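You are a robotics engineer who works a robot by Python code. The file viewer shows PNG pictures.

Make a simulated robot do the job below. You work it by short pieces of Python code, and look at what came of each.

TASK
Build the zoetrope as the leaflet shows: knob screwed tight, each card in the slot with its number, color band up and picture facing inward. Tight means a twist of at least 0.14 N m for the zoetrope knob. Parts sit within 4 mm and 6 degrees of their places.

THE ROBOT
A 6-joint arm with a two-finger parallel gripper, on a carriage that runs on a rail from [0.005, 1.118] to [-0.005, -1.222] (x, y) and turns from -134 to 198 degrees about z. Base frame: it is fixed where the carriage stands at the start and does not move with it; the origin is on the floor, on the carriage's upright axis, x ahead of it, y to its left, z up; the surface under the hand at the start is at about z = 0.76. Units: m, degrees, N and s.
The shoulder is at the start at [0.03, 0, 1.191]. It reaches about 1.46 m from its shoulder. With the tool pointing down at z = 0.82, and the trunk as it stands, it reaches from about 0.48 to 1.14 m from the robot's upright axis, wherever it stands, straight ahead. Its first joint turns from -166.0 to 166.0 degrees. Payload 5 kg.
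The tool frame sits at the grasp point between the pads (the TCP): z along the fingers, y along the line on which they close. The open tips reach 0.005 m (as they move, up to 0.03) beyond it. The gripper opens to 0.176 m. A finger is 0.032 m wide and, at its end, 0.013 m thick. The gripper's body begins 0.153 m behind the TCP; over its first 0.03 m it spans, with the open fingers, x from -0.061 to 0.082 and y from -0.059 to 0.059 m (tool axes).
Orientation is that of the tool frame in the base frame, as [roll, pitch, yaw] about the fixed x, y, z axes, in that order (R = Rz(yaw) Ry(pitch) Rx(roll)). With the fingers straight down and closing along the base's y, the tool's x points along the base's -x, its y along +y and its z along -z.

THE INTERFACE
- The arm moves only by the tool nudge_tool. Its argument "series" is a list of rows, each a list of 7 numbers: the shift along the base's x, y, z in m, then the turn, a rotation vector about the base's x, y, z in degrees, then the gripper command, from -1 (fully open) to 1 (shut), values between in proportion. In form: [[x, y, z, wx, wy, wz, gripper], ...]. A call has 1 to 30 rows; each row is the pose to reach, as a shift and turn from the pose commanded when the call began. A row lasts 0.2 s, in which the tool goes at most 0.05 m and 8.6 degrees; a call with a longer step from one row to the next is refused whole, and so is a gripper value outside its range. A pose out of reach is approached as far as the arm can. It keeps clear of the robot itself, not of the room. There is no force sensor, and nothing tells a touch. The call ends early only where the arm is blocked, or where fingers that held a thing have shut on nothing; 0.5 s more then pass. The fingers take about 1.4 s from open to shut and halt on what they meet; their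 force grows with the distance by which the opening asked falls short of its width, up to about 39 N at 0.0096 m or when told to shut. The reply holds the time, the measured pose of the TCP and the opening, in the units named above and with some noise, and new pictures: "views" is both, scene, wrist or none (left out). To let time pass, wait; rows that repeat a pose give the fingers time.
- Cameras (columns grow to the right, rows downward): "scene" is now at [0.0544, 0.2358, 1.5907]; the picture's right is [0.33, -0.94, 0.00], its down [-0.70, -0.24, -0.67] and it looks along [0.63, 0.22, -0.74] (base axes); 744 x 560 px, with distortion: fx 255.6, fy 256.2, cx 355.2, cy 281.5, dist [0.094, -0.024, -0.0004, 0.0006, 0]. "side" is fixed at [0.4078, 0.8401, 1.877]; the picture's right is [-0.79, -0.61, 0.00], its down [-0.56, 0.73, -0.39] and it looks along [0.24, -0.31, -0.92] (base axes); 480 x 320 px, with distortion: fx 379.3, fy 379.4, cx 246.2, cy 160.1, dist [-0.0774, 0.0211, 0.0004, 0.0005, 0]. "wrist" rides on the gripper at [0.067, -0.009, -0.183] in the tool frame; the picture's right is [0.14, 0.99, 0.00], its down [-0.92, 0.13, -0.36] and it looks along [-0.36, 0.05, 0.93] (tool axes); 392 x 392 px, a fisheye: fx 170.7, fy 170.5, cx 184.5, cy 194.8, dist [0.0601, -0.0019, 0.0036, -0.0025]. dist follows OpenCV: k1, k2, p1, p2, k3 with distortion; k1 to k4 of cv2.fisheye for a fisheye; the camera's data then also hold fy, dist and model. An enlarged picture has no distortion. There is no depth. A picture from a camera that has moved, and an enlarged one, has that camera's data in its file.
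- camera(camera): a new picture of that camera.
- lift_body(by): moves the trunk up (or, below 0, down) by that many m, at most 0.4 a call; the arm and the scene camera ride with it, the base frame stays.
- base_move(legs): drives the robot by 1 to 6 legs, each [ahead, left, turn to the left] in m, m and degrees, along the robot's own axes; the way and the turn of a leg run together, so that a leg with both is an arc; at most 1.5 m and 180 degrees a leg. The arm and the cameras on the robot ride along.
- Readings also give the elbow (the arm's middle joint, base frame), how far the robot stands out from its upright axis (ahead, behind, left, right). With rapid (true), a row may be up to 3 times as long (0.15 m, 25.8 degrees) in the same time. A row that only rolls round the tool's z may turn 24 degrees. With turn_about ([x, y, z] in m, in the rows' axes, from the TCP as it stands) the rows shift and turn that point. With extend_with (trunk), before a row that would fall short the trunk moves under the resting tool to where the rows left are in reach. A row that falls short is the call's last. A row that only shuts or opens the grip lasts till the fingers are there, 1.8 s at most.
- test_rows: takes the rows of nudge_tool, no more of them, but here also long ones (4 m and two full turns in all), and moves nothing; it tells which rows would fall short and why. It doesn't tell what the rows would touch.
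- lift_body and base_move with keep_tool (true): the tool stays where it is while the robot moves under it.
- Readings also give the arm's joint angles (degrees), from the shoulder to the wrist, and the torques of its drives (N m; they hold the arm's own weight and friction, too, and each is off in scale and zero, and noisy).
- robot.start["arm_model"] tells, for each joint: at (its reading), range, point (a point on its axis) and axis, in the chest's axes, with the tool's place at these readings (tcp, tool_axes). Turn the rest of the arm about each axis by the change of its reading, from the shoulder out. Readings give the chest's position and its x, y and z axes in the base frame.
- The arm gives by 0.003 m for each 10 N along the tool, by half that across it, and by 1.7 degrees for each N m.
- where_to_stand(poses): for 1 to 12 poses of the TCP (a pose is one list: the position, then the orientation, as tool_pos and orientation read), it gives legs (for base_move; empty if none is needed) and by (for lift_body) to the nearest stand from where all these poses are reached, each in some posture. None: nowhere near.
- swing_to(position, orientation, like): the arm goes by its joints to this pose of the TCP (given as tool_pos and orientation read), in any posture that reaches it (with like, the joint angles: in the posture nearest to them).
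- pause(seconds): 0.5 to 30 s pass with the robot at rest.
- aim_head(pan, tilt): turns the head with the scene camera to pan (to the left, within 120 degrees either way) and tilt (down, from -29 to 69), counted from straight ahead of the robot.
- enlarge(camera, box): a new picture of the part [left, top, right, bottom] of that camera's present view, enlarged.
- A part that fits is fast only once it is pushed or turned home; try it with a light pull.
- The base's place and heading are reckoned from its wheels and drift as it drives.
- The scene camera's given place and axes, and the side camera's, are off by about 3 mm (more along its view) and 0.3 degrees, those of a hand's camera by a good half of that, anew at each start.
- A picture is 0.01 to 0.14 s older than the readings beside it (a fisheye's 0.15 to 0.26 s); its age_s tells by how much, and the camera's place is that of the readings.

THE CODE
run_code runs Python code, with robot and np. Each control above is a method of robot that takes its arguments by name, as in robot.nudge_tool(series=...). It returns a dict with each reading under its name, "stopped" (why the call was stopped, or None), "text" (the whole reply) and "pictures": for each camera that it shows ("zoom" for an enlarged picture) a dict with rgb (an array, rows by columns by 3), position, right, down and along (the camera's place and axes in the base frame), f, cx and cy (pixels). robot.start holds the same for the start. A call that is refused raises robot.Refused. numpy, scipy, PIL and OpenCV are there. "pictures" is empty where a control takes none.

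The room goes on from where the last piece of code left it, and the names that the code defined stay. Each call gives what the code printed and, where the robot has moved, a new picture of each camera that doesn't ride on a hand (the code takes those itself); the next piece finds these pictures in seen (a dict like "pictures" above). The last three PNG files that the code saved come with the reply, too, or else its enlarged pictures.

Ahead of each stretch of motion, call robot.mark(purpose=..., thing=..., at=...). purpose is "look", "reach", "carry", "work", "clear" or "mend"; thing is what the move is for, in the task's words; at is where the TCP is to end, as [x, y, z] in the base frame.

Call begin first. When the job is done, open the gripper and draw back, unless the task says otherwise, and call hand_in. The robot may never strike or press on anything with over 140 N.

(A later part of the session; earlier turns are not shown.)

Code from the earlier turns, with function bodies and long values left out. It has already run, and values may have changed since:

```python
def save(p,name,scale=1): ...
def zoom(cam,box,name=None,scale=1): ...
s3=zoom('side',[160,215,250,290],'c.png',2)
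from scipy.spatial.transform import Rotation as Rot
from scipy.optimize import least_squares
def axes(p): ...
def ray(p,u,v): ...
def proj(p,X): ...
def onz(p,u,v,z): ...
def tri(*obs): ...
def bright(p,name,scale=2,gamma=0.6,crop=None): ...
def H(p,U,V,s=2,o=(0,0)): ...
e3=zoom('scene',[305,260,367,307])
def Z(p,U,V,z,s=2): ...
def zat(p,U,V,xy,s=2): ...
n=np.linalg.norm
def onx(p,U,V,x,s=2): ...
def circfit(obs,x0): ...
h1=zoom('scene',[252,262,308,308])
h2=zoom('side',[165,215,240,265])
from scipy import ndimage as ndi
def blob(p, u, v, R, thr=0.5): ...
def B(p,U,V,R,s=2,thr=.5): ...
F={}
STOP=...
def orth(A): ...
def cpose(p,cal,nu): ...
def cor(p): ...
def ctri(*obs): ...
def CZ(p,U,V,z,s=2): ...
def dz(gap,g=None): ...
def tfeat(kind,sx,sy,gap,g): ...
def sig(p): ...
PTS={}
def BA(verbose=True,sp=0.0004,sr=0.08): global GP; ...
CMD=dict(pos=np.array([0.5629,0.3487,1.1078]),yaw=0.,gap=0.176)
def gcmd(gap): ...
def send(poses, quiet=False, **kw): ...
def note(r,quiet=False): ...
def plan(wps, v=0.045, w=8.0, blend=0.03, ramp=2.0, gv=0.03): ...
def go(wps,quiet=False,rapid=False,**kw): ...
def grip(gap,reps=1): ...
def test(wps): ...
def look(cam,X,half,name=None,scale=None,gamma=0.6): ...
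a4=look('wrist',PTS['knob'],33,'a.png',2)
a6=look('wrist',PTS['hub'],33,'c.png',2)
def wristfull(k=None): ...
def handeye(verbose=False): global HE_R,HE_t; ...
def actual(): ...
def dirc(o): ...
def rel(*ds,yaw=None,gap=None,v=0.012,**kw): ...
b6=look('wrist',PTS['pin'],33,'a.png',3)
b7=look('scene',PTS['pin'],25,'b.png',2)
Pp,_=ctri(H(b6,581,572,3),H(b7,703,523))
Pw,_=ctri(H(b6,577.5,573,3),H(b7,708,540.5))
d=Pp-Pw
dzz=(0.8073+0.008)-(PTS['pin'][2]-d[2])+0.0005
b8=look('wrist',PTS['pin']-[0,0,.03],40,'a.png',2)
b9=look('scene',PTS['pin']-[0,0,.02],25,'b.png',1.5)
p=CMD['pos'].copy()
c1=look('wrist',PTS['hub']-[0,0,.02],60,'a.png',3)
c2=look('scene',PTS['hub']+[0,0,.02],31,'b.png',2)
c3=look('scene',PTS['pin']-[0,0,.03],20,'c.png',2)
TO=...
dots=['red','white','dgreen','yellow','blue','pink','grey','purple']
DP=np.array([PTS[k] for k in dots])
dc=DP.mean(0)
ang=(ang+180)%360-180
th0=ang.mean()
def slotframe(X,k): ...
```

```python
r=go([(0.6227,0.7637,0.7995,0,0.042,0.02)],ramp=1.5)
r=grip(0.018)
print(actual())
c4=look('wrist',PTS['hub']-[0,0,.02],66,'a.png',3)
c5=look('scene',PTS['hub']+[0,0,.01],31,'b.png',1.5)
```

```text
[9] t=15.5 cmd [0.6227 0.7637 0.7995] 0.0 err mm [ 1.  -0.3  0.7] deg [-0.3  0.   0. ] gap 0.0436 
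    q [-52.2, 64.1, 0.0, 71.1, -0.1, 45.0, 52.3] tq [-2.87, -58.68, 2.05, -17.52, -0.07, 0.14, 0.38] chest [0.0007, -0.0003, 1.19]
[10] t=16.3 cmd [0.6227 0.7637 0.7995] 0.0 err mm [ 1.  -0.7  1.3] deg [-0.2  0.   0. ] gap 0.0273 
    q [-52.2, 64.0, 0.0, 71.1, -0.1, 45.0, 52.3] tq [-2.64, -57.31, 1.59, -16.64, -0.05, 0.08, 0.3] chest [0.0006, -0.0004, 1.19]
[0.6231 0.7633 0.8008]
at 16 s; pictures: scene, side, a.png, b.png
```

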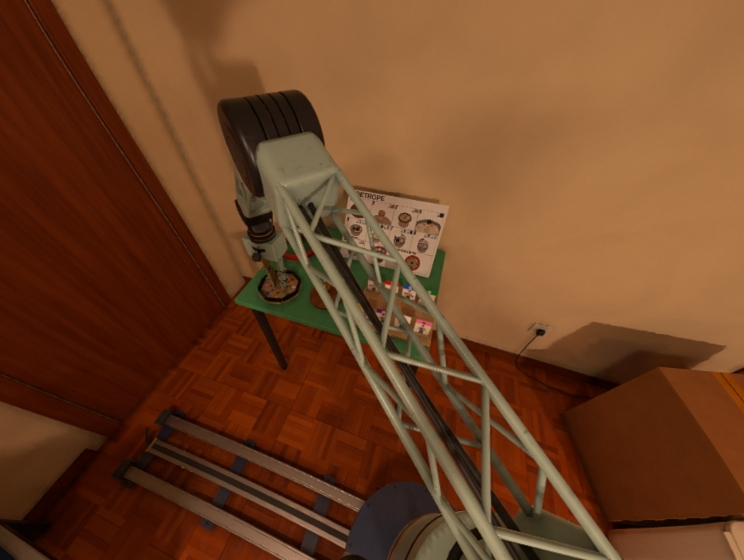

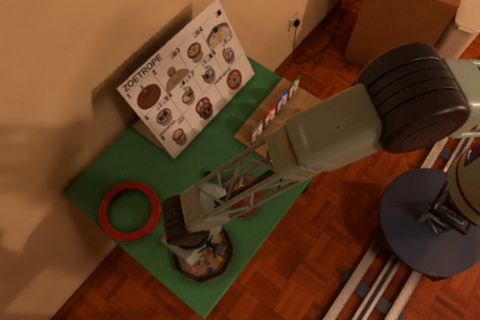

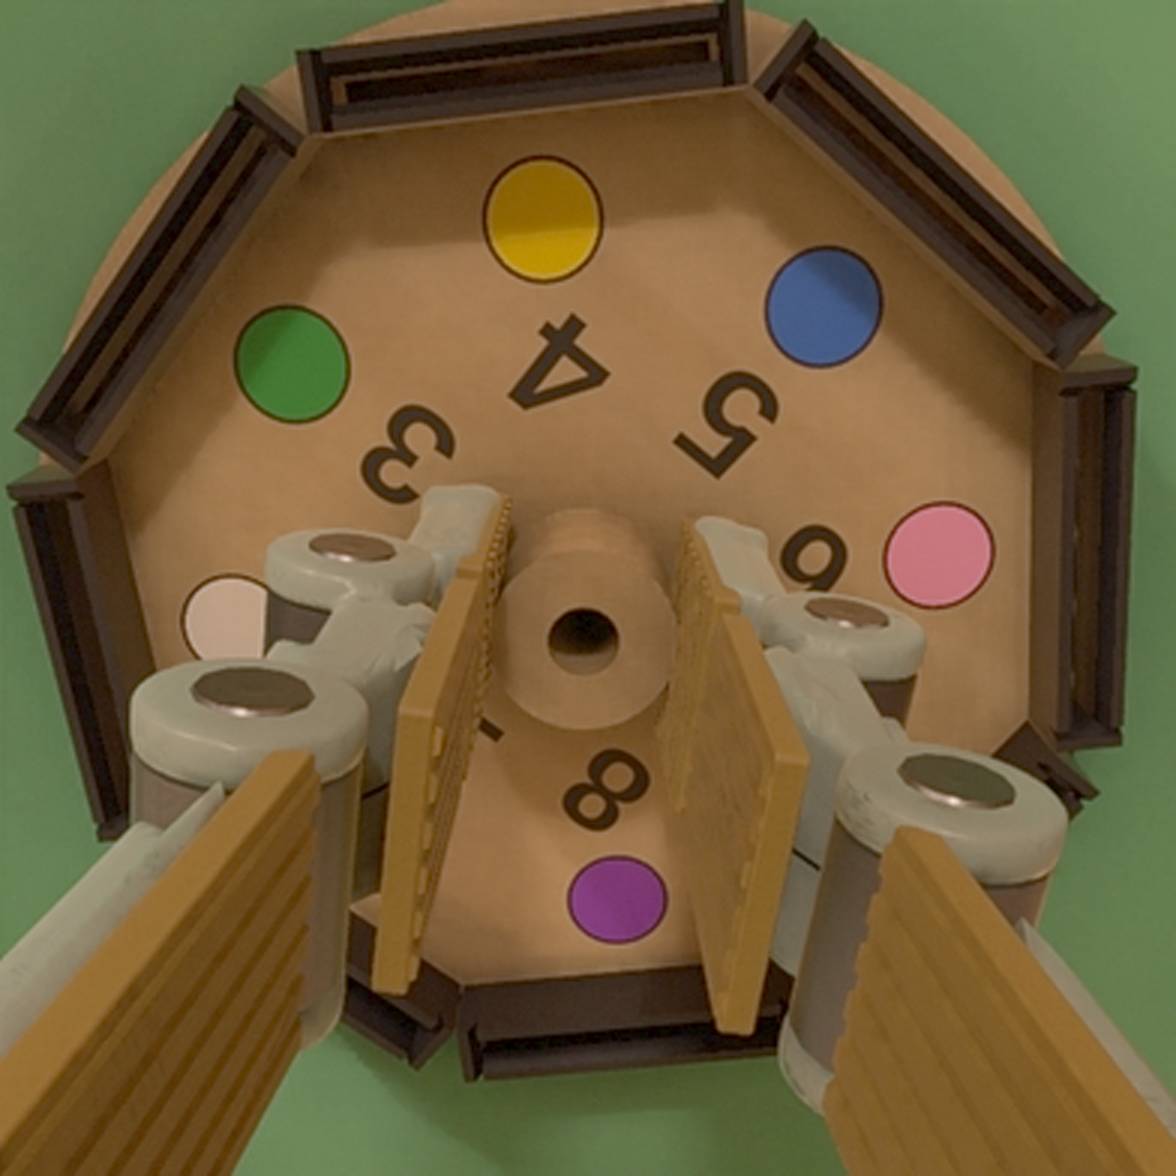

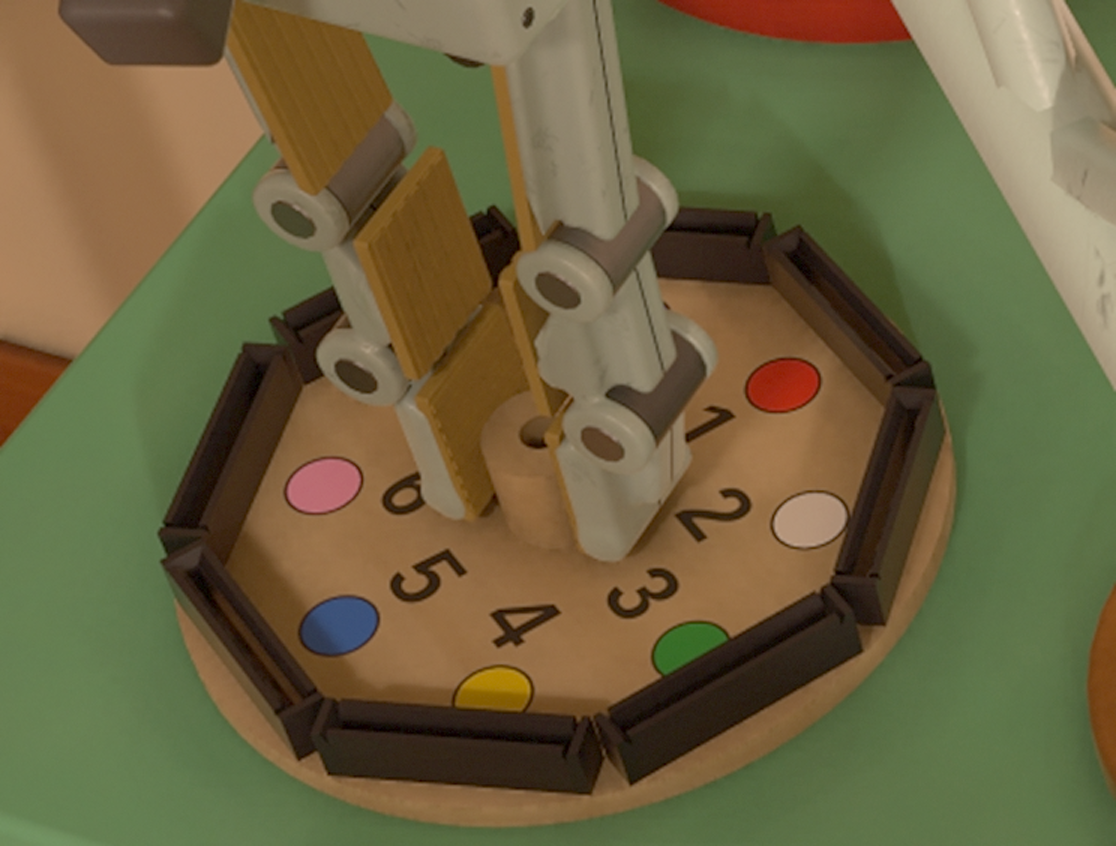

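```python
robot.mark(purpose='carry',thing='drum',at=[0.642,0.5605,0.858])
p=CMD['pos'].copy()
r=go([(p[0],p[1],0.85,0,0.018,0.025),(0.628,0.70,0.93,0,0.018,0.035),(0.6421,0.5604,0.93,0,0.018,0.03),(0.6421,0.5604,0.907,0,0.018,0.01)])
print(actual())
c6=look('wrist',CMD['pos']-[0,0,.03],66,'a.png',3)
c7=look('scene',CMD['pos']-[0,0,.035],36,'b.png',2)
c8=look('side',CMD['pos']-[0,0,.035],52,'c.png',2)
```

```text
[11] t=19.5 cmd [0.6421 0.5604 0.907 ] 0.0 err mm [ 0.   0.7 -0.6] deg [-0.3  0.   0. ] gap 0.0273 
    q [-42.5, 48.2, 0.0, 95.2, -0.2, 36.7, 42.7] tq [-2.95, -50.52, 1.67, -15.67, -0.03, 0.19, 0.3] chest [0.0008, -0.0003, 1.19]
[0.6417 0.5621 0.9072]
at 19 s; pictures: scene, side, a.png, b.png, c.png
```

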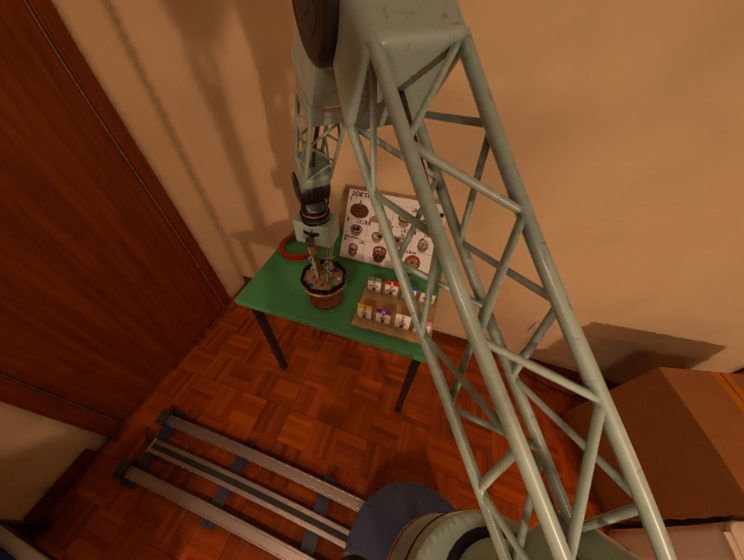

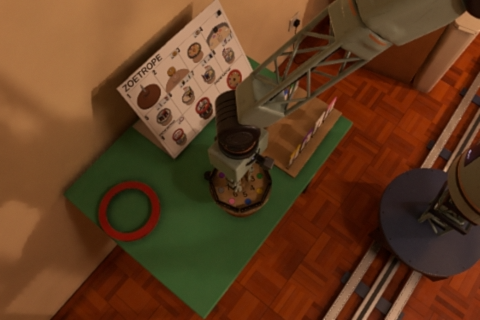

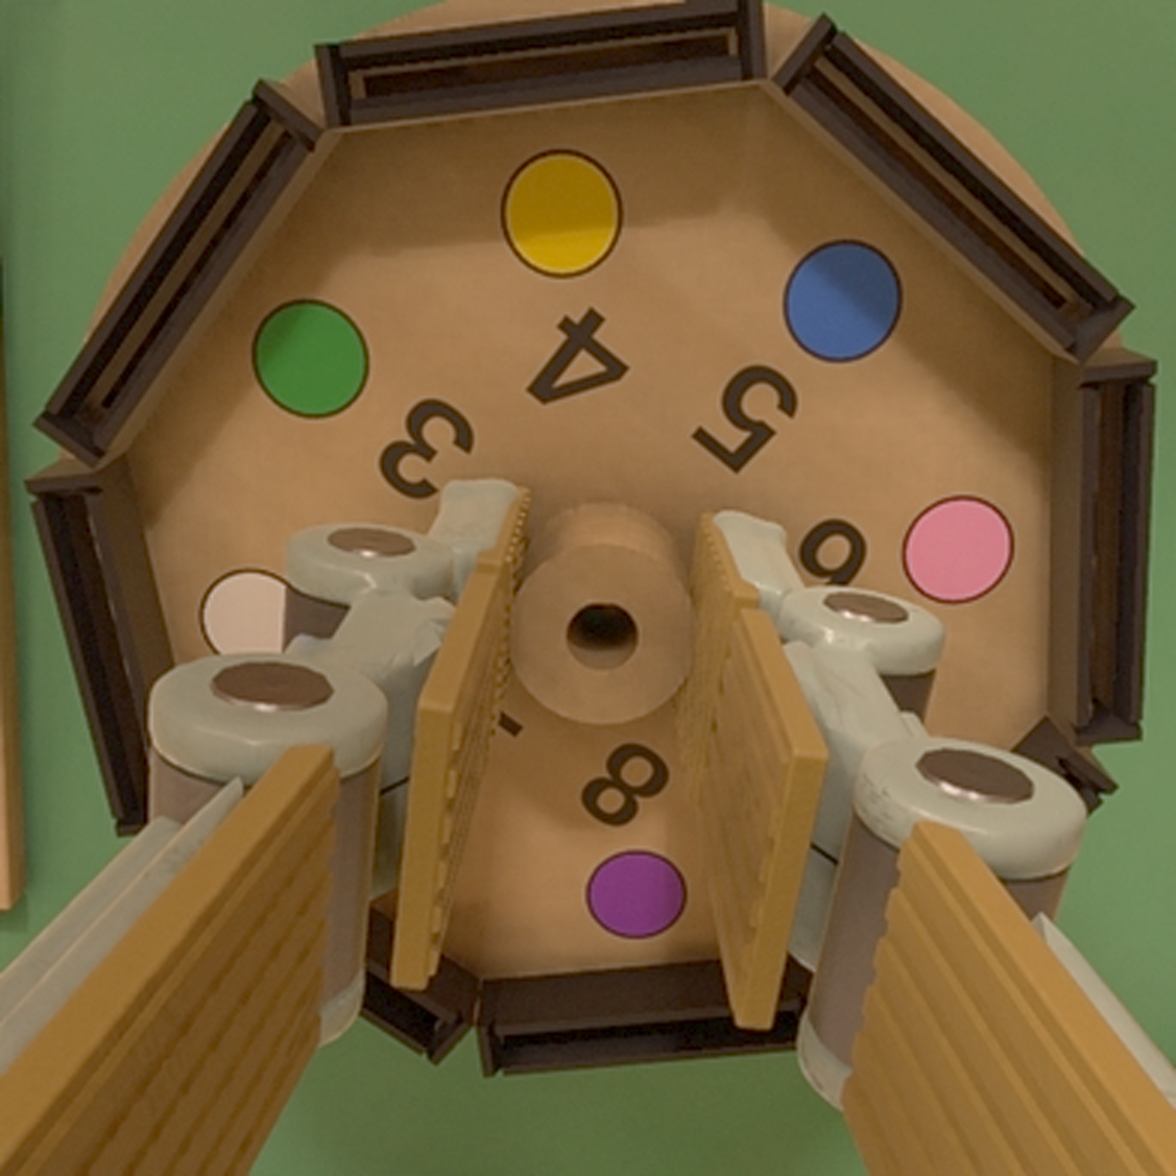

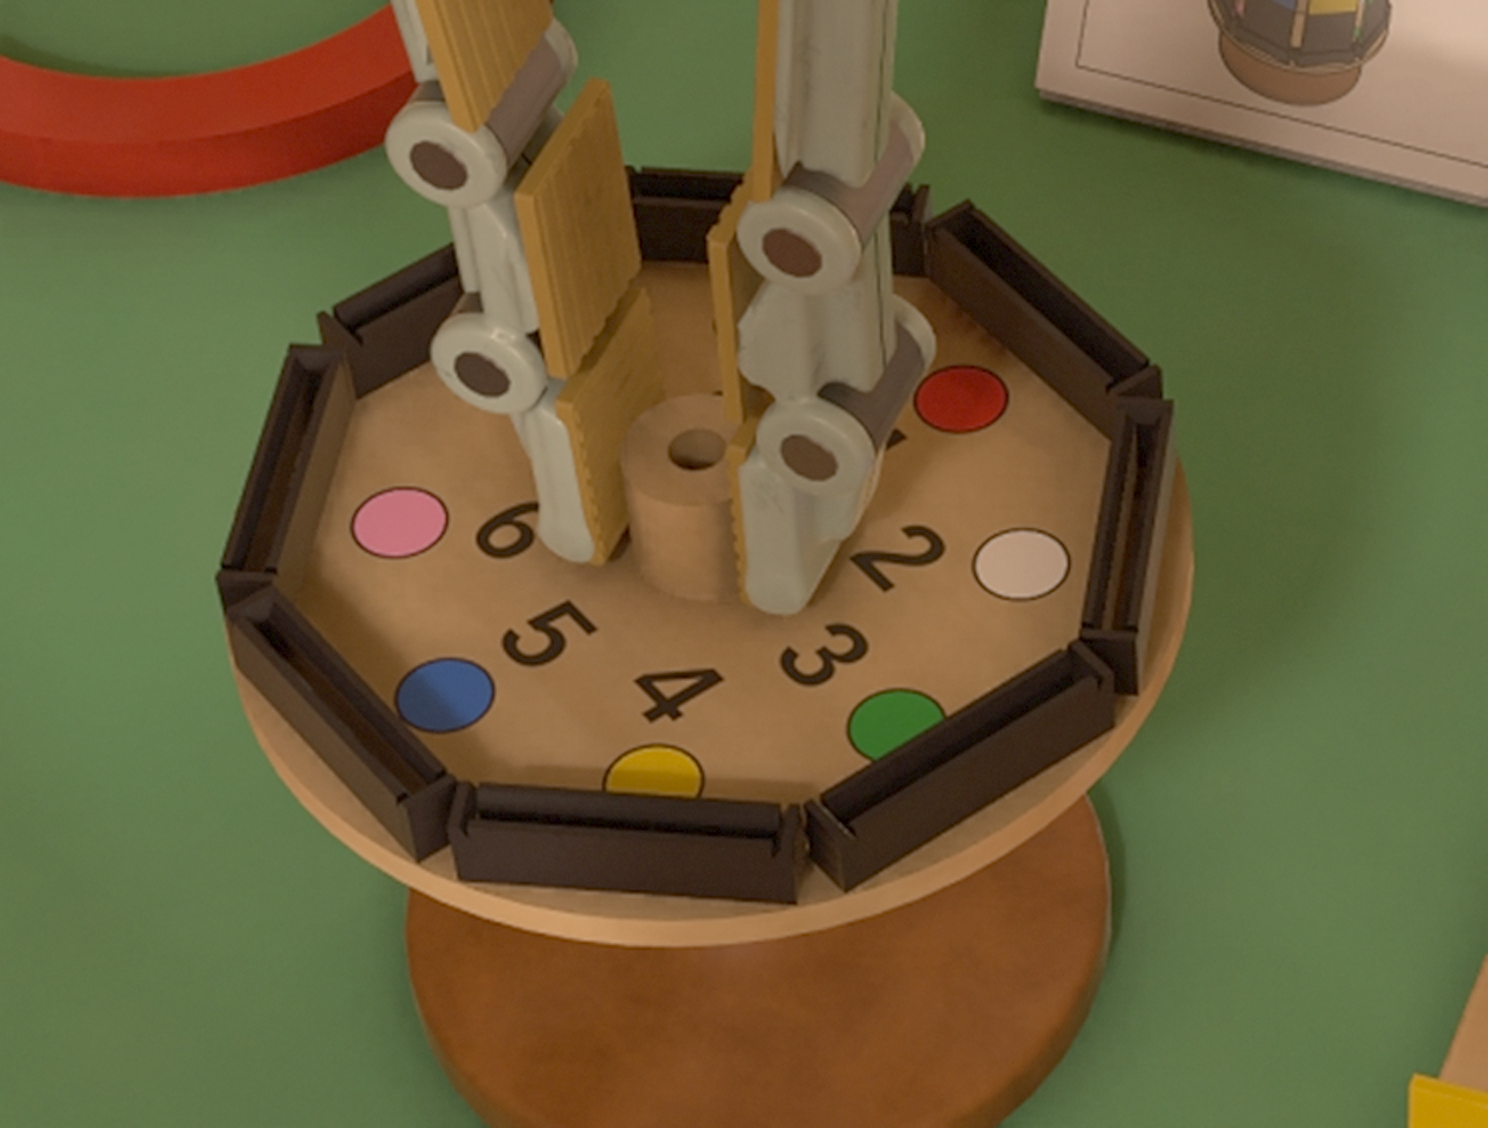

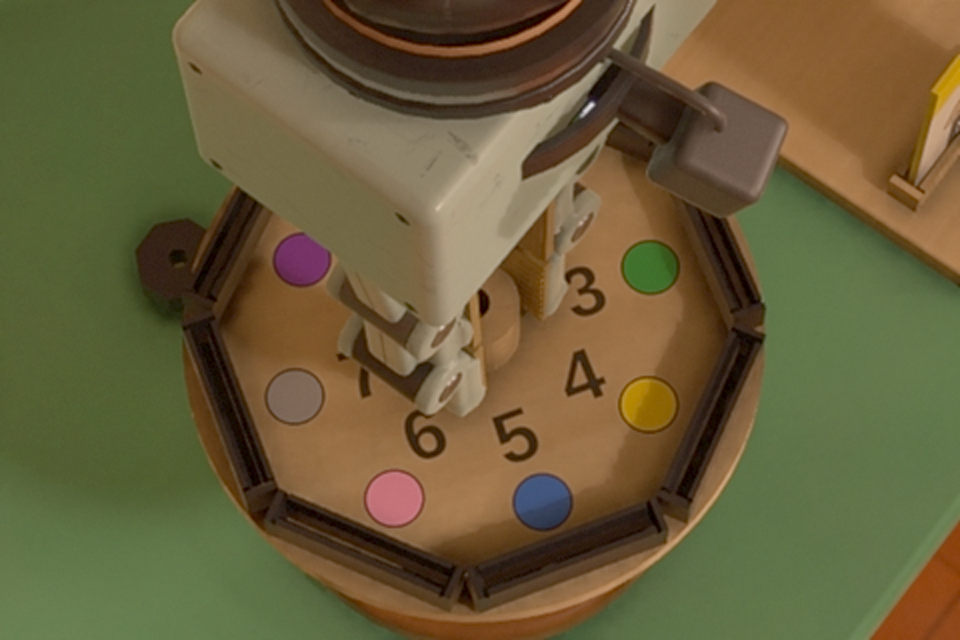

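```python
RD=0.058
def drumpt(x,r,k,t=0,h=0):
    # x: cx,cy,cz(floor),yaw of slot 1,tiltx,tilty (deg)
    a=np.radians(x[3]-45*(k-1)); v=np.array([r*np.cos(a)-t*np.sin(a),r*np.sin(a)+t*np.cos(a),h])
    return np.array(x[:3])+Rot.from_rotvec([x[4],x[5],0],degrees=True).apply(v)
def samp(img,uv): return ndi.map_coordinates(img,[uv[:,1],uv[:,0]],order=3,mode='constant',cval=0,prefilter=False)
def finddot(p,X,r0=0.0087,srch=0.003):
    c=cor(p)
    if '_L' not in p: p['_L']=ndi.spline_filter(np.log(p['rgb'].astype(float).max(2)+8))
    A=np.radians(np.arange(0,360,5)); D=np.stack([np.cos(A),np.sin(A),0*A],1)
    w=max(0.0006,1.6*n(X-c['position'])/(p['f']/(2*sig(p))))
    def ridge(P): # P (...,72,3) points on ring
        f=lambda Q: samp(p['_L'],proj(c,Q.reshape(-1,3))).reshape(Q.shape[:-1])
        return np.minimum(f(P+w*D),f(P-w*D))-f(P)
    g=np.arange(-srch,srch+1e-9,0.0003); O=np.array([[a,b,0] for a in g for b in g])
    sc=np.clip(ridge(X+O[:,None]+r0*D),-0.05,0.25).mean(1); C=X+O[sc.argmax()]
    rr=r0+np.linspace(-0.0008,0.0008,33); Rg=ridge(C+rr[:,None,None]*D)
    i=Rg.argmax(0); ok=(Rg.max(0)>0.05)&(i>1)&(i<31)
    if ok.sum()<30: return None
    P=(C+rr[i][:,None]*D)[ok]
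    s=least_squares(lambda q:np.r_[(n(P[:,:2]-q[:2],axis=1)-q[2])*1e4,(q[2]-r0)*1e4],[*C[:2],r0],loss='cauchy',f_scale=1.5,x_scale=1e-4)
    inl=int((abs(s.fun[:-1])<2.5).sum())
    if inl<36: return None
    u,v=proj(c,[*s.x[:2],X[2]])[0]
    return (p,u,v),inl,s.x[2]
def fitdrum(pics,x0,free=(0,1,2,3,4,5),srch=0.003,verbose=True,minin=36):
    x0=np.array(x0,float); obs=[]
    for p in pics:
        for k in range(1,9):
            o=finddot(p,drumpt(x0,RD,k),srch=srch)
            if o and o[1]>=minin: obs.append((k,*o))
    free=list(free); cs={id(p):cor(p) for p in pics}
    def res(y):
        x=x0.copy(); x[free]=y
        return np.concatenate([(proj(cs[id(o[0])],drumpt(x,RD,k))[0]-o[1:])/sig(o[0])*(m/72)**2 for k,o,m,_ in obs])
    s=least_squares(res,x0[free],x_scale=np.array([1e-3]*3+[1]*3)[free],loss='soft_l1'); x=x0.copy(); x[free]=s.x
    if verbose: print('drum',x,[(o[0]['cam'][:2],k,m,round(r*1000,1),round(float(n(e)),1)) for (k,o,m,r),e in zip(obs,s.fun.reshape(-1,2))])
    return x,obs
x0=[0.6421,0.561,0.8715,-31.2,0,0]
xa,oa=fitdrum([c7,c8],x0)
xb,ob=fitdrum([c6],x0)
print(PTS['pin'],ctri(*[o for o in F['pin'] if o[0]['cam']!='wrist']))
print('hub',ctri(H(c6,602,636,3),H(c7,697,449)))
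```

```text
drum [  0.6415   0.5606   0.8713 -31.1021  -0.0039   0.0271] [('sc', 1, 72, np.float64(8.7), 0.5), ('sc', 2, 72, np.float64(8.8), 0.5), ('sc', 3, 47, np.float64(8.6), 0.2), ('sc', 4, 45, np.float64(8.8), 0.1), ('sc', 5, 72, np.float64(8.5), 0.3), ('sc', 6, 72, np.float64(8.8), 0.4), ('si', 3, 72, np.float64(8.5), 0.5), ('si', 4, 72, np.float64(8.9), 0.3), ('si', 5, 72, np.float64(8.5), 0.2), ('si', 6, 72, np.float64(8.9), 0.3), ('si', 7, 72, np.float64(8.6), 0.5), ('si', 8, 59, np.float64(8.5), 0.4)]
drum [  0.6415   0.562    0.8719 -31.1358  -0.0139   0.051 ] [('wr', 2, 42, np.float64(8.8), 0.1), ('wr', 3, 72, np.float64(8.6), 0.0), ('wr', 4, 72, np.float64(8.8), 0.1), ('wr', 5, 72, np.float64(8.6), 0.0), ('wr', 6, 72, np.float64(8.8), 0.1), ('wr', 8, 72, np.float64(8.6), 0.0)]
[0.6419 0.5605 0.8616] (array([0.6419, 0.5603, 0.8618]), [0.1, 0.12, 0.1, 0.12])
hub (array([0.6427, 0.5618, 0.8944]), [0.49, 0.49])
at 19 s; pictures: none, as the robot has not moved
```

```python
r=rel((0.0003,-0.0002,-0.002),(0.0003,-0.0002,-0.023),v=0.005,ramp=1)
a=actual(); print(a)
if (a[2]+STOP[max(STOP)]['rpos'][2])/2-CMD['pos'][2]<0.0017:
    r=rel((0,0,-0.027),v=0.008,ramp=1); print(actual())
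c7=look('scene',CMD['pos']-[0,0,.035],36,'b.png',1.5)
c8=look('side',CMD['pos']-[0,0,.035],52)
c6=look('wrist',CMD['pos']-[0,0,.01],35,'a.png',2)
xa,oa=fitdrum([c7,c8],[0.6419,0.5604,CMD['pos'][2]-0.0357,-31.1,0,0])
```

```text
[12] t=20.9 cmd [0.6424 0.5602 0.884 ] 0.0 err mm [0.  0.5 0.8] deg [-0.2  0.1  0. ] gap 0.0273 
    q [-42.5, 49.7, 0.0, 95.3, -0.1, 35.1, 42.6] tq [-1.77, -50.98, 1.83, -14.68, 0.17, 0.16, -0.19] chest [0.0006, -0.0003, 1.19]
[0.6429 0.5602 0.8834]
[13] t=22.1 cmd [0.6424 0.5602 0.857 ] 0.0 err mm [-0.3  0.5  1.2] deg [-0.2  0.  -0.1] gap 0.0268 
    q [-42.5, 51.4, 0.0, 95.3, -0.2, 33.4, 42.7] tq [-1.98, -46.29, 1.59, -13.36, -0.08, -0.24, 0.34] chest [0.0003, -0.0006, 1.1901]
[0.6425 0.5608 0.8589]
drum [  0.6421   0.5604   0.8244 -29.5866  -0.038   -0.0222] [('sc', 1, 54, np.float64(8.8), 0.3), ('sc', 2, 41, np.float64(8.8), 0.2), ('sc', 3, 47, np.float64(8.6), 0.2), ('sc', 4, 46, np.float64(8.8), 0.1), ('sc', 5, 72, np.float64(8.6), 0.1), ('sc', 6, 72, np.float64(8.8), 0.1), ('si', 3, 72, np.float64(8.5), 0.3), ('si', 4, 72, np.float64(8.9), 0.2), ('si', 5, 72, np.float64(8.5), 0.0), ('si', 6, 72, np.float64(8.9), 0.1), ('si', 7, 72, np.float64(8.7), 0.3), ('si', 8, 53, np.float64(8.5), 0.2)]
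at 22 s; pictures: scene, side, b.png, a.png
```

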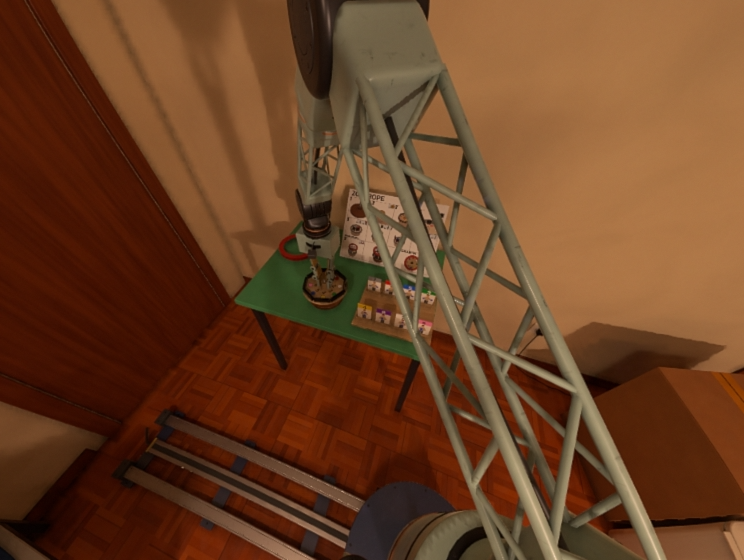

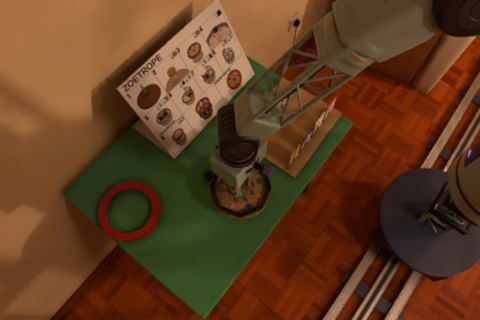

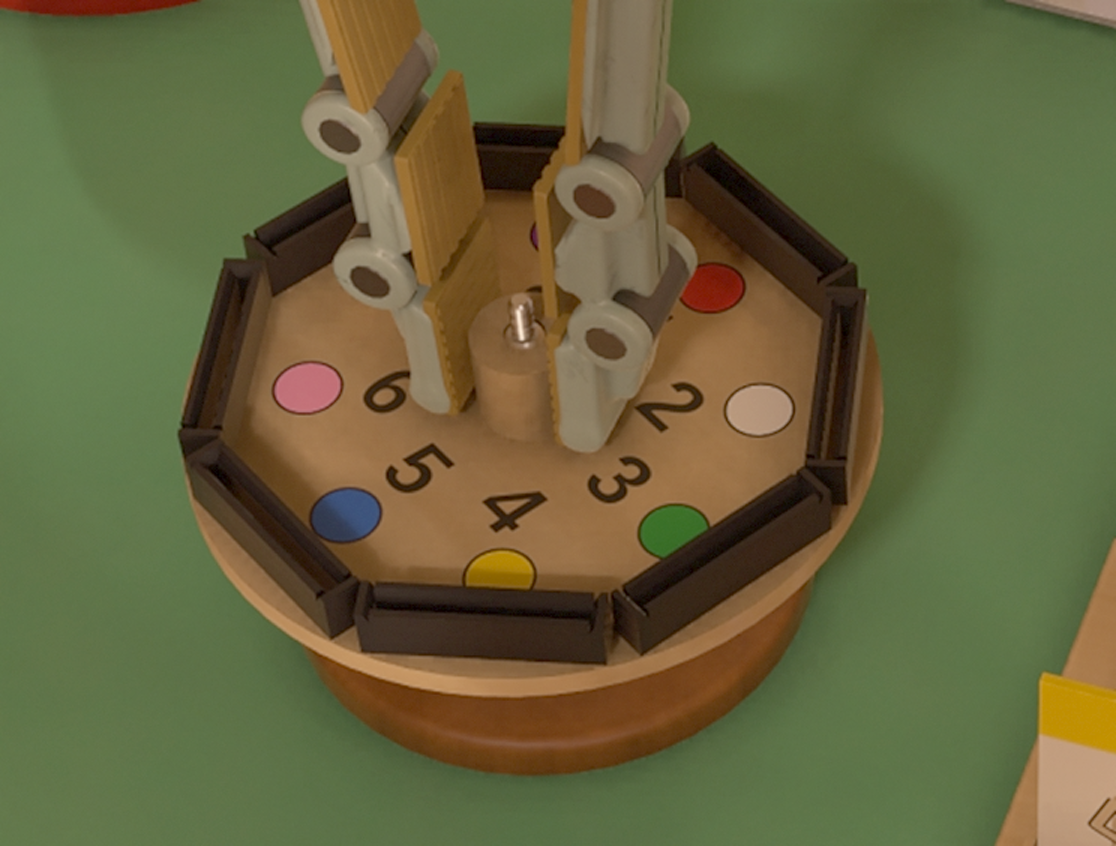

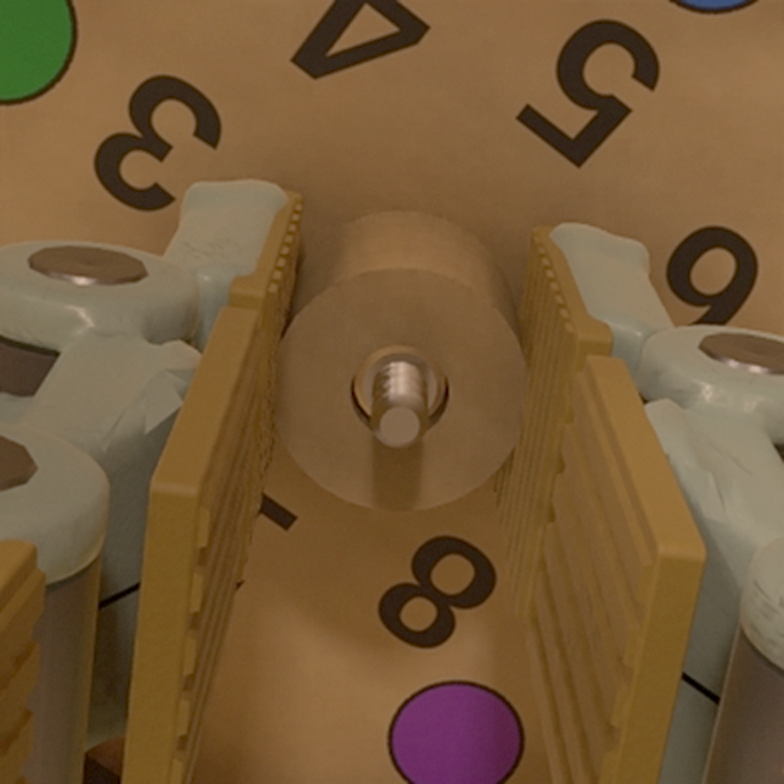

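```python
robot.mark(purpose='clear',thing='drum',at=[0.6424,0.5602,0.915])
r=grip(0.046)
robot.mark(purpose='reach',thing='zoetrope knob',at=[0.759,0.575,0.795])
p=CMD['pos'].copy()
r=go([(p[0],p[1],0.925,22,0.046,0.03),(0.735,0.572,0.925,55,0.046),(0.7589,0.575,0.90,75,0.046),(0.7589,0.575,0.885,94.5-4.5+4.5,0.046,0.025)],w=8.4)
print(actual())
k1=look('wrist',PTS['knob'],40,'a.png',3)
k2=look('scene',PTS['knob']+[-0.03,0,.05],36,'b.png',2)
k3=look('side',[0.68,0.56,0.82],60,'c.png',2)
k4=look('scene',[0.642,0.56,0.825],34)
xa,oa=fitdrum([k4,k3],xa)
```

```text
[14] t=22.9 cmd [0.6424 0.5602 0.857 ] 0.0 err mm [0.8 0.1 0.5] deg [-0.3  0.  -0.1] gap 0.0464 
    q [-42.5, 51.6, 0.0, 95.3, -0.2, 33.2, 42.7] tq [-2.64, -50.14, 1.83, -13.32, -0.15, 0.08, 0.38] chest [0.0007, -0.0004, 1.19]
[15] t=26.4 cmd [0.7589 0.575  0.885 ] 94.5 err mm [-0.1  0.8  1.1] deg [-0.1  -0.01  0.3 ] gap 0.0464 
    q [-38.3, 55.9, 0.0, 79.0, 0.1, 45.2, -56.4] tq [-1.22, -54.23, 1.72, -16.76, -0.09, 0.08, 0.29] chest [0.0005, -0.0003, 1.19]
[0.7574 0.5761 0.8856]
drum [  0.6422   0.5605   0.8242 -29.5586  -0.0406   0.0278] [('sc', 1, 72, np.float64(8.7), 0.2), ('sc', 2, 72, np.float64(8.8), 0.3), ('sc', 3, 51, np.float64(8.6), 0.2), ('sc', 4, 46, np.float64(8.8), 0.1), ('sc', 5, 72, np.float64(8.5), 0.2), ('sc', 6, 72, np.float64(8.8), 0.3), ('sc', 7, 72, np.float64(8.6), 0.4), ('sc', 8, 72, np.float64(8.6), 0.3), ('si', 1, 72, np.float64(8.7), 0.5), ('si', 2, 72, np.float64(8.9), 0.4), ('si', 3, 72, np.float64(8.4), 0.3), ('si', 4, 72, np.float64(8.9), 0.2), ('si', 5, 72, np.float64(8.4), 0.0), ('si', 6, 72, np.float64(8.9), 0.2), ('si', 7, 72, np.float64(8.6), 0.4), ('si', 8, 72, np.float64(8.4), 0.5)]
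at 26 s; pictures: scene, side, a.png, b.png, c.png
```

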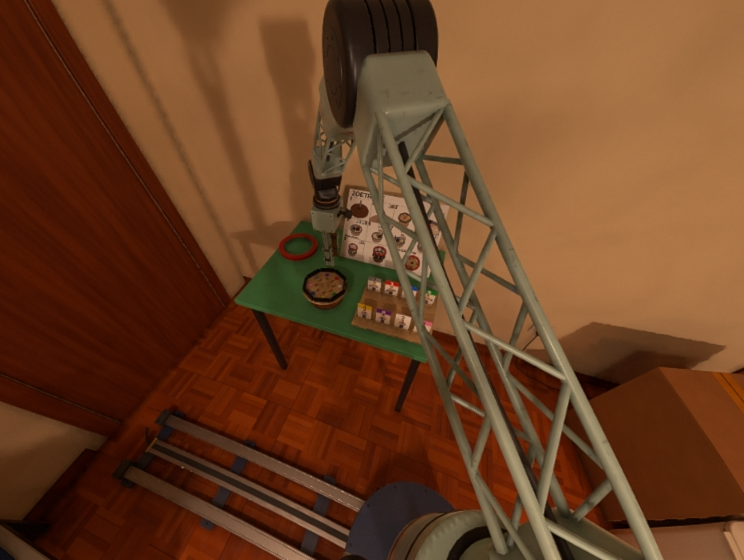

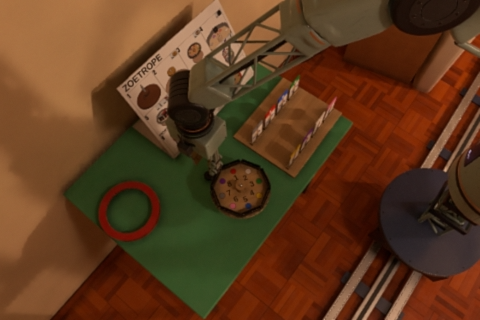

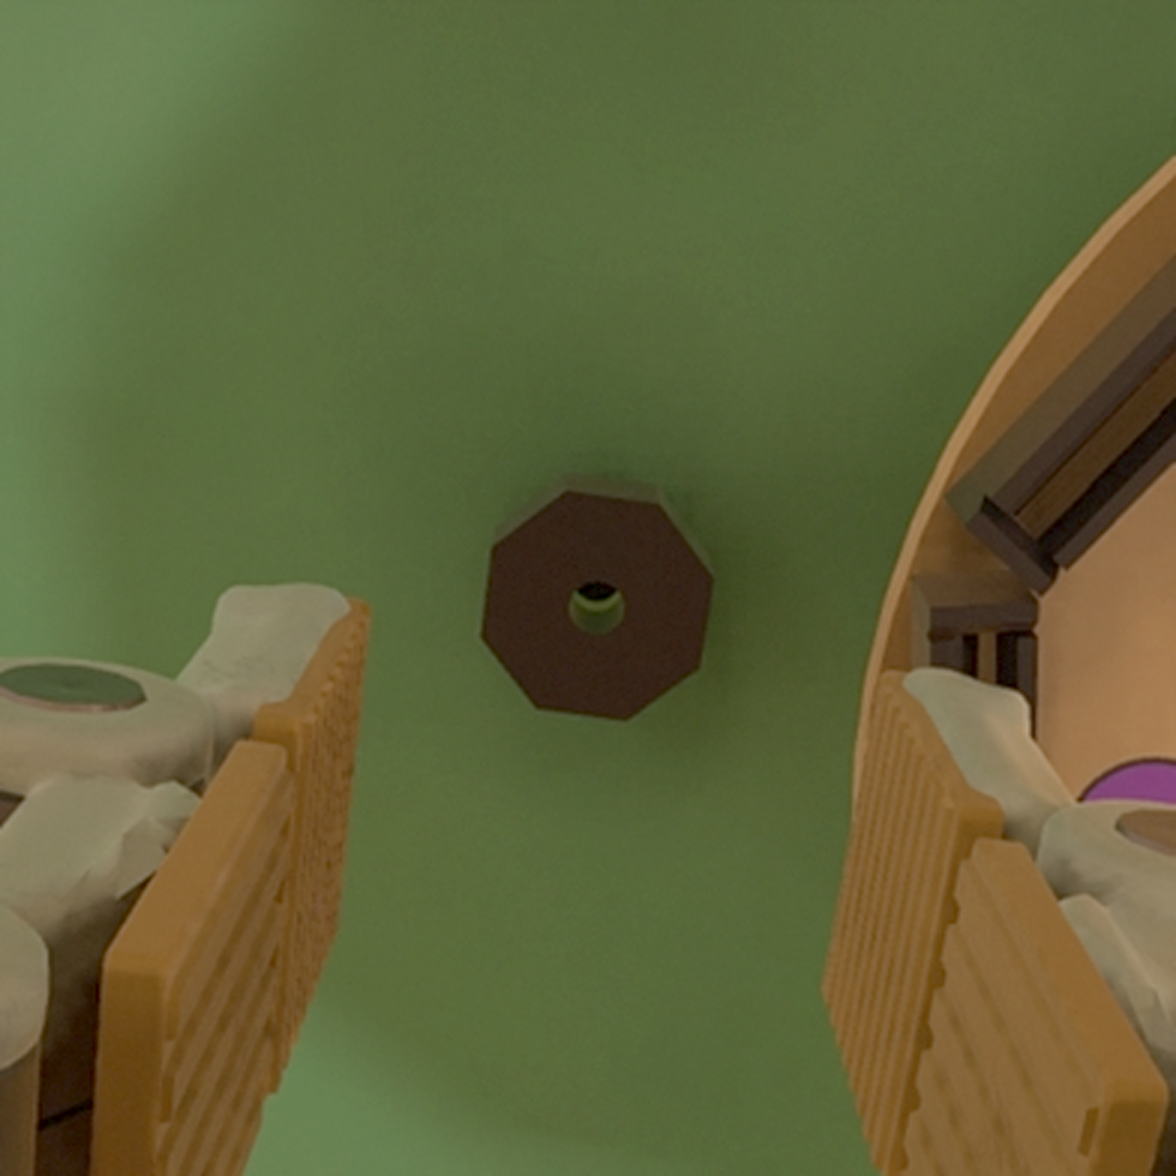

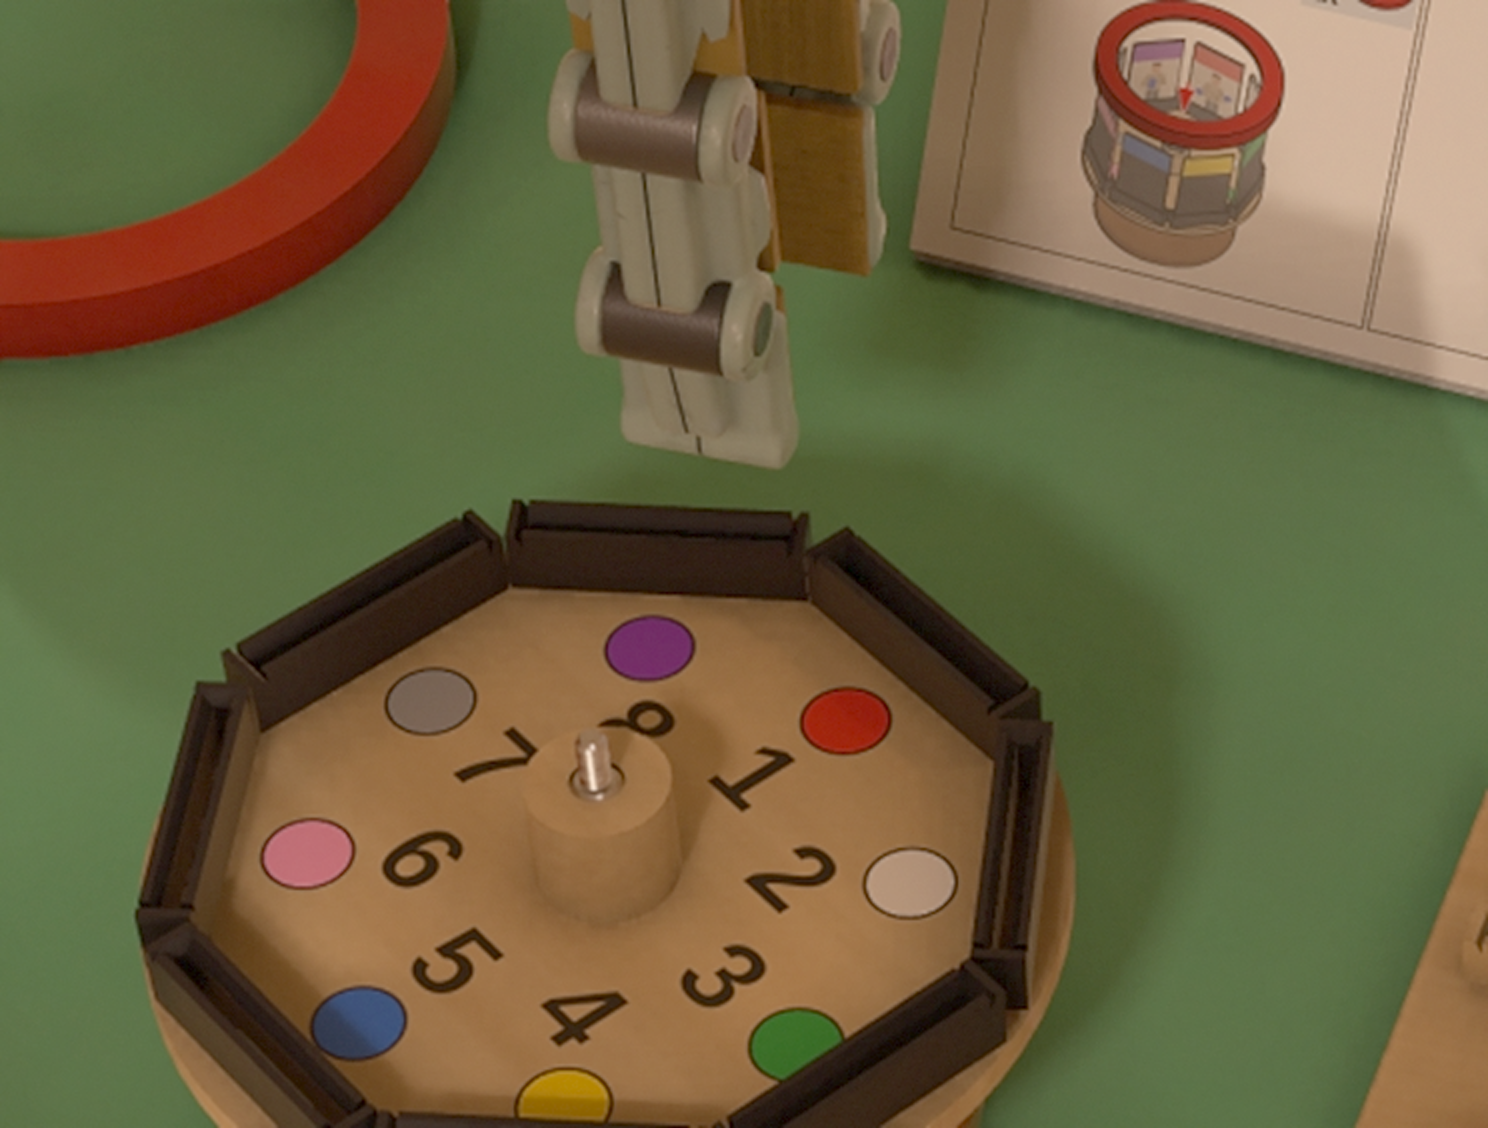

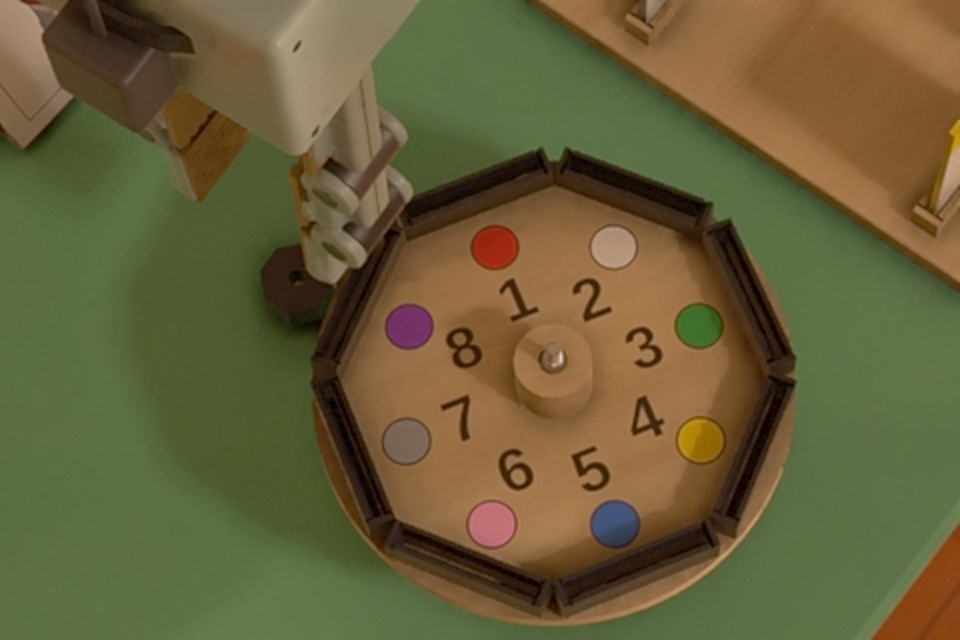

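```python
k5=look('wrist',[0.66,0.55,0.83],50,'a.png',3)
xw,ow=fitdrum([k5],xa)
F['knob']+=[H(k1,597,608,3)]
for k,o,m,_ in oa+ow:
    if m>=60: F.setdefault('gD%d'%k,[]).append(o)
for k in list(F):
    if len(F[k])<2: del F[k]
TO+=[('d2',1,1,H(k2,764,326),2),('d1',1,1,H(k2,745,130),2),('d2',1,-1,H(k2,888,55),2),('tip',1,-1,H(k2,868,277),4),
     ('d2',1,1,H(k3,334,251),2),('d1',1,1,H(k3,325,197),2),('tip',1,-1,H(k3,200,202),3),
     ('tip',1,-1,H(k1,373,601,3),3),('tip',1,1,H(k1,880,669,3),3),('tip',-1,1,H(k1,820,990,3),3),('d2',1,-1,H(k1,71,687,3),2)]
BA(sp=0.0005)
kz=PTS['knob'][2]
kn=[CZ(k1,*q,kz,3) for q in [(567,490),(658,502),(714,577),(700,668),(626,721),(536,708),(480,637),(491,548)]]
kc=np.mean(kn,0);print(kc,[ (round(n(k-kc),4),round(np.degrees(np.arctan2(*(k-kc)[1::-1]))%45,1)) for k in kn])
print('knob bottom',zat(cor(e3),695,415,CZ(e3,692,368,kz)),zat(cor(a4),309,311,CZ(a4,338,324,kz)))
print('rim',[n((CZ(k1,*q,0.824,3)-kc)[:2]) for q in [(852,800),(868,680),(900,560)]])
print(test([(0.759,0.575,0.885,184.5),(0.759,0.575,0.795,184.5),(0.642,0.5605,0.9,207)]))
```

```text
drum [  0.6414   0.5614   0.8241 -29.5975  -0.1598  -0.0794] [('wr', 1, 72, np.float64(8.8), 0.1), ('wr', 2, 72, np.float64(8.8), 0.1), ('wr', 3, 72, np.float64(8.6), 0.1), ('wr', 4, 72, np.float64(8.8), 0.1), ('wr', 5, 72, np.float64(8.5), 0.0), ('wr', 6, 51, np.float64(8.8), 0.0)]
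cost 365.02950432938854 215
scene [ 4.9307  2.4476 -1.8084] [ 0.1453 -0.0327 -0.034 ]
side [ 4.3552 -2.1255  0.99  ] [-0.0388  0.0895  0.0407]
wrist [-0.2831  0.7591  3.0243] [ 0.019   0.0191 -0.0283]
stop 0 [ 0.3316  0.2157 -0.0719] [ 0.1062 -0.0685 -0.0807]
stop 1 [-0.9645 -0.3019  0.2409] [ 0.0432 -0.0099 -0.0203]
stop 4 [0.2155 0.1393 1.1115] [-0.0632  0.0341 -0.018 ]
stop 5 [ 0.6606  0.585  -0.1445] [-0.0122 -0.0414 -0.0219]
stop 6 [-0.0896  0.3798 -0.0156] [-0.003  -0.0008  0.0001]
stop 8 [-0.6924 -0.3357 -0.4046] [-0.0026  0.0022  0.0115]
stop 15 [ 0.3593 -0.4122 -0.3799] [-0.0833  0.0494  0.0692]
G [ 0.0173  0.0191  0.0178 -0.0897 -0.0399  0.0901  0.0256  0.016   0.005 ]
washer [0.7843 0.4757 0.7677] [0.4528 0.3297 1.0361]
knob [0.7585 0.575  0.7766] [0.3528 0.3089 0.8977]
pin [0.6416 0.5604 0.862 ] [0.2767 0.2342 0.7298]
hub [0.6224 0.7638 0.7905] [0.3914 0.3877 0.8653]
red [0.6719 0.7338 0.7654] [0.4762 0.4053 1.0744]
white [0.636  0.7074 0.7656] [0.4485 0.3853 1.0402]
blue [0.5728 0.7937 0.7653] [0.4214 0.4488 0.9335]
pink [0.6084 0.8201 0.7656] [0.4409 0.4748 0.9477]
purple [0.6787 0.7777 0.7652] [0.4399 0.4168 0.9297]
wh4 [0.6401 0.5608 0.8773] [0.3986 0.2683 1.004 ]
yellow [0.566  0.7499 0.7653] [0.3995 0.4043 0.9334]
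dgreen [0.5924 0.714  0.7644] [1.0311 0.9167 6.1845]
big ('g5a', 'side', 0, array([ 0.1154, -3.4794]))
big (('d2', 1, 1), 'side', 15, array([ 27.1265, -37.8521]))
big (('d1', 1, 1), 'side', 15, array([ 28.2705, -38.6587]))
big (('tip', 1, -1), 'side', 15, array([ 17.0677, -21.3582]))
[0.7586 0.575  0.7766] [(np.float64(0.0149), np.float64(26.5)), (np.float64(0.015), np.float64(27.7)), (np.float64(0.015), np.float64(27.4)), (np.float64(0.015), np.float64(27.0)), (np.float64(0.015), np.float64(27.0)), (np.float64(0.0149), np.float64(26.9)), (np.float64(0.015), np.float64(27.1)), (np.float64(0.0149), np.float64(27.9))]
knob bottom [0.7451 0.5683 0.764 ] [0.7454 0.568  0.765 ]
rim [np.float64(0.029114592006916948), np.float64(0.02861096013548799), np.float64(0.03490841200236843)]
every row is in reach
at 26 s; pictures: scene, side, a.png
```

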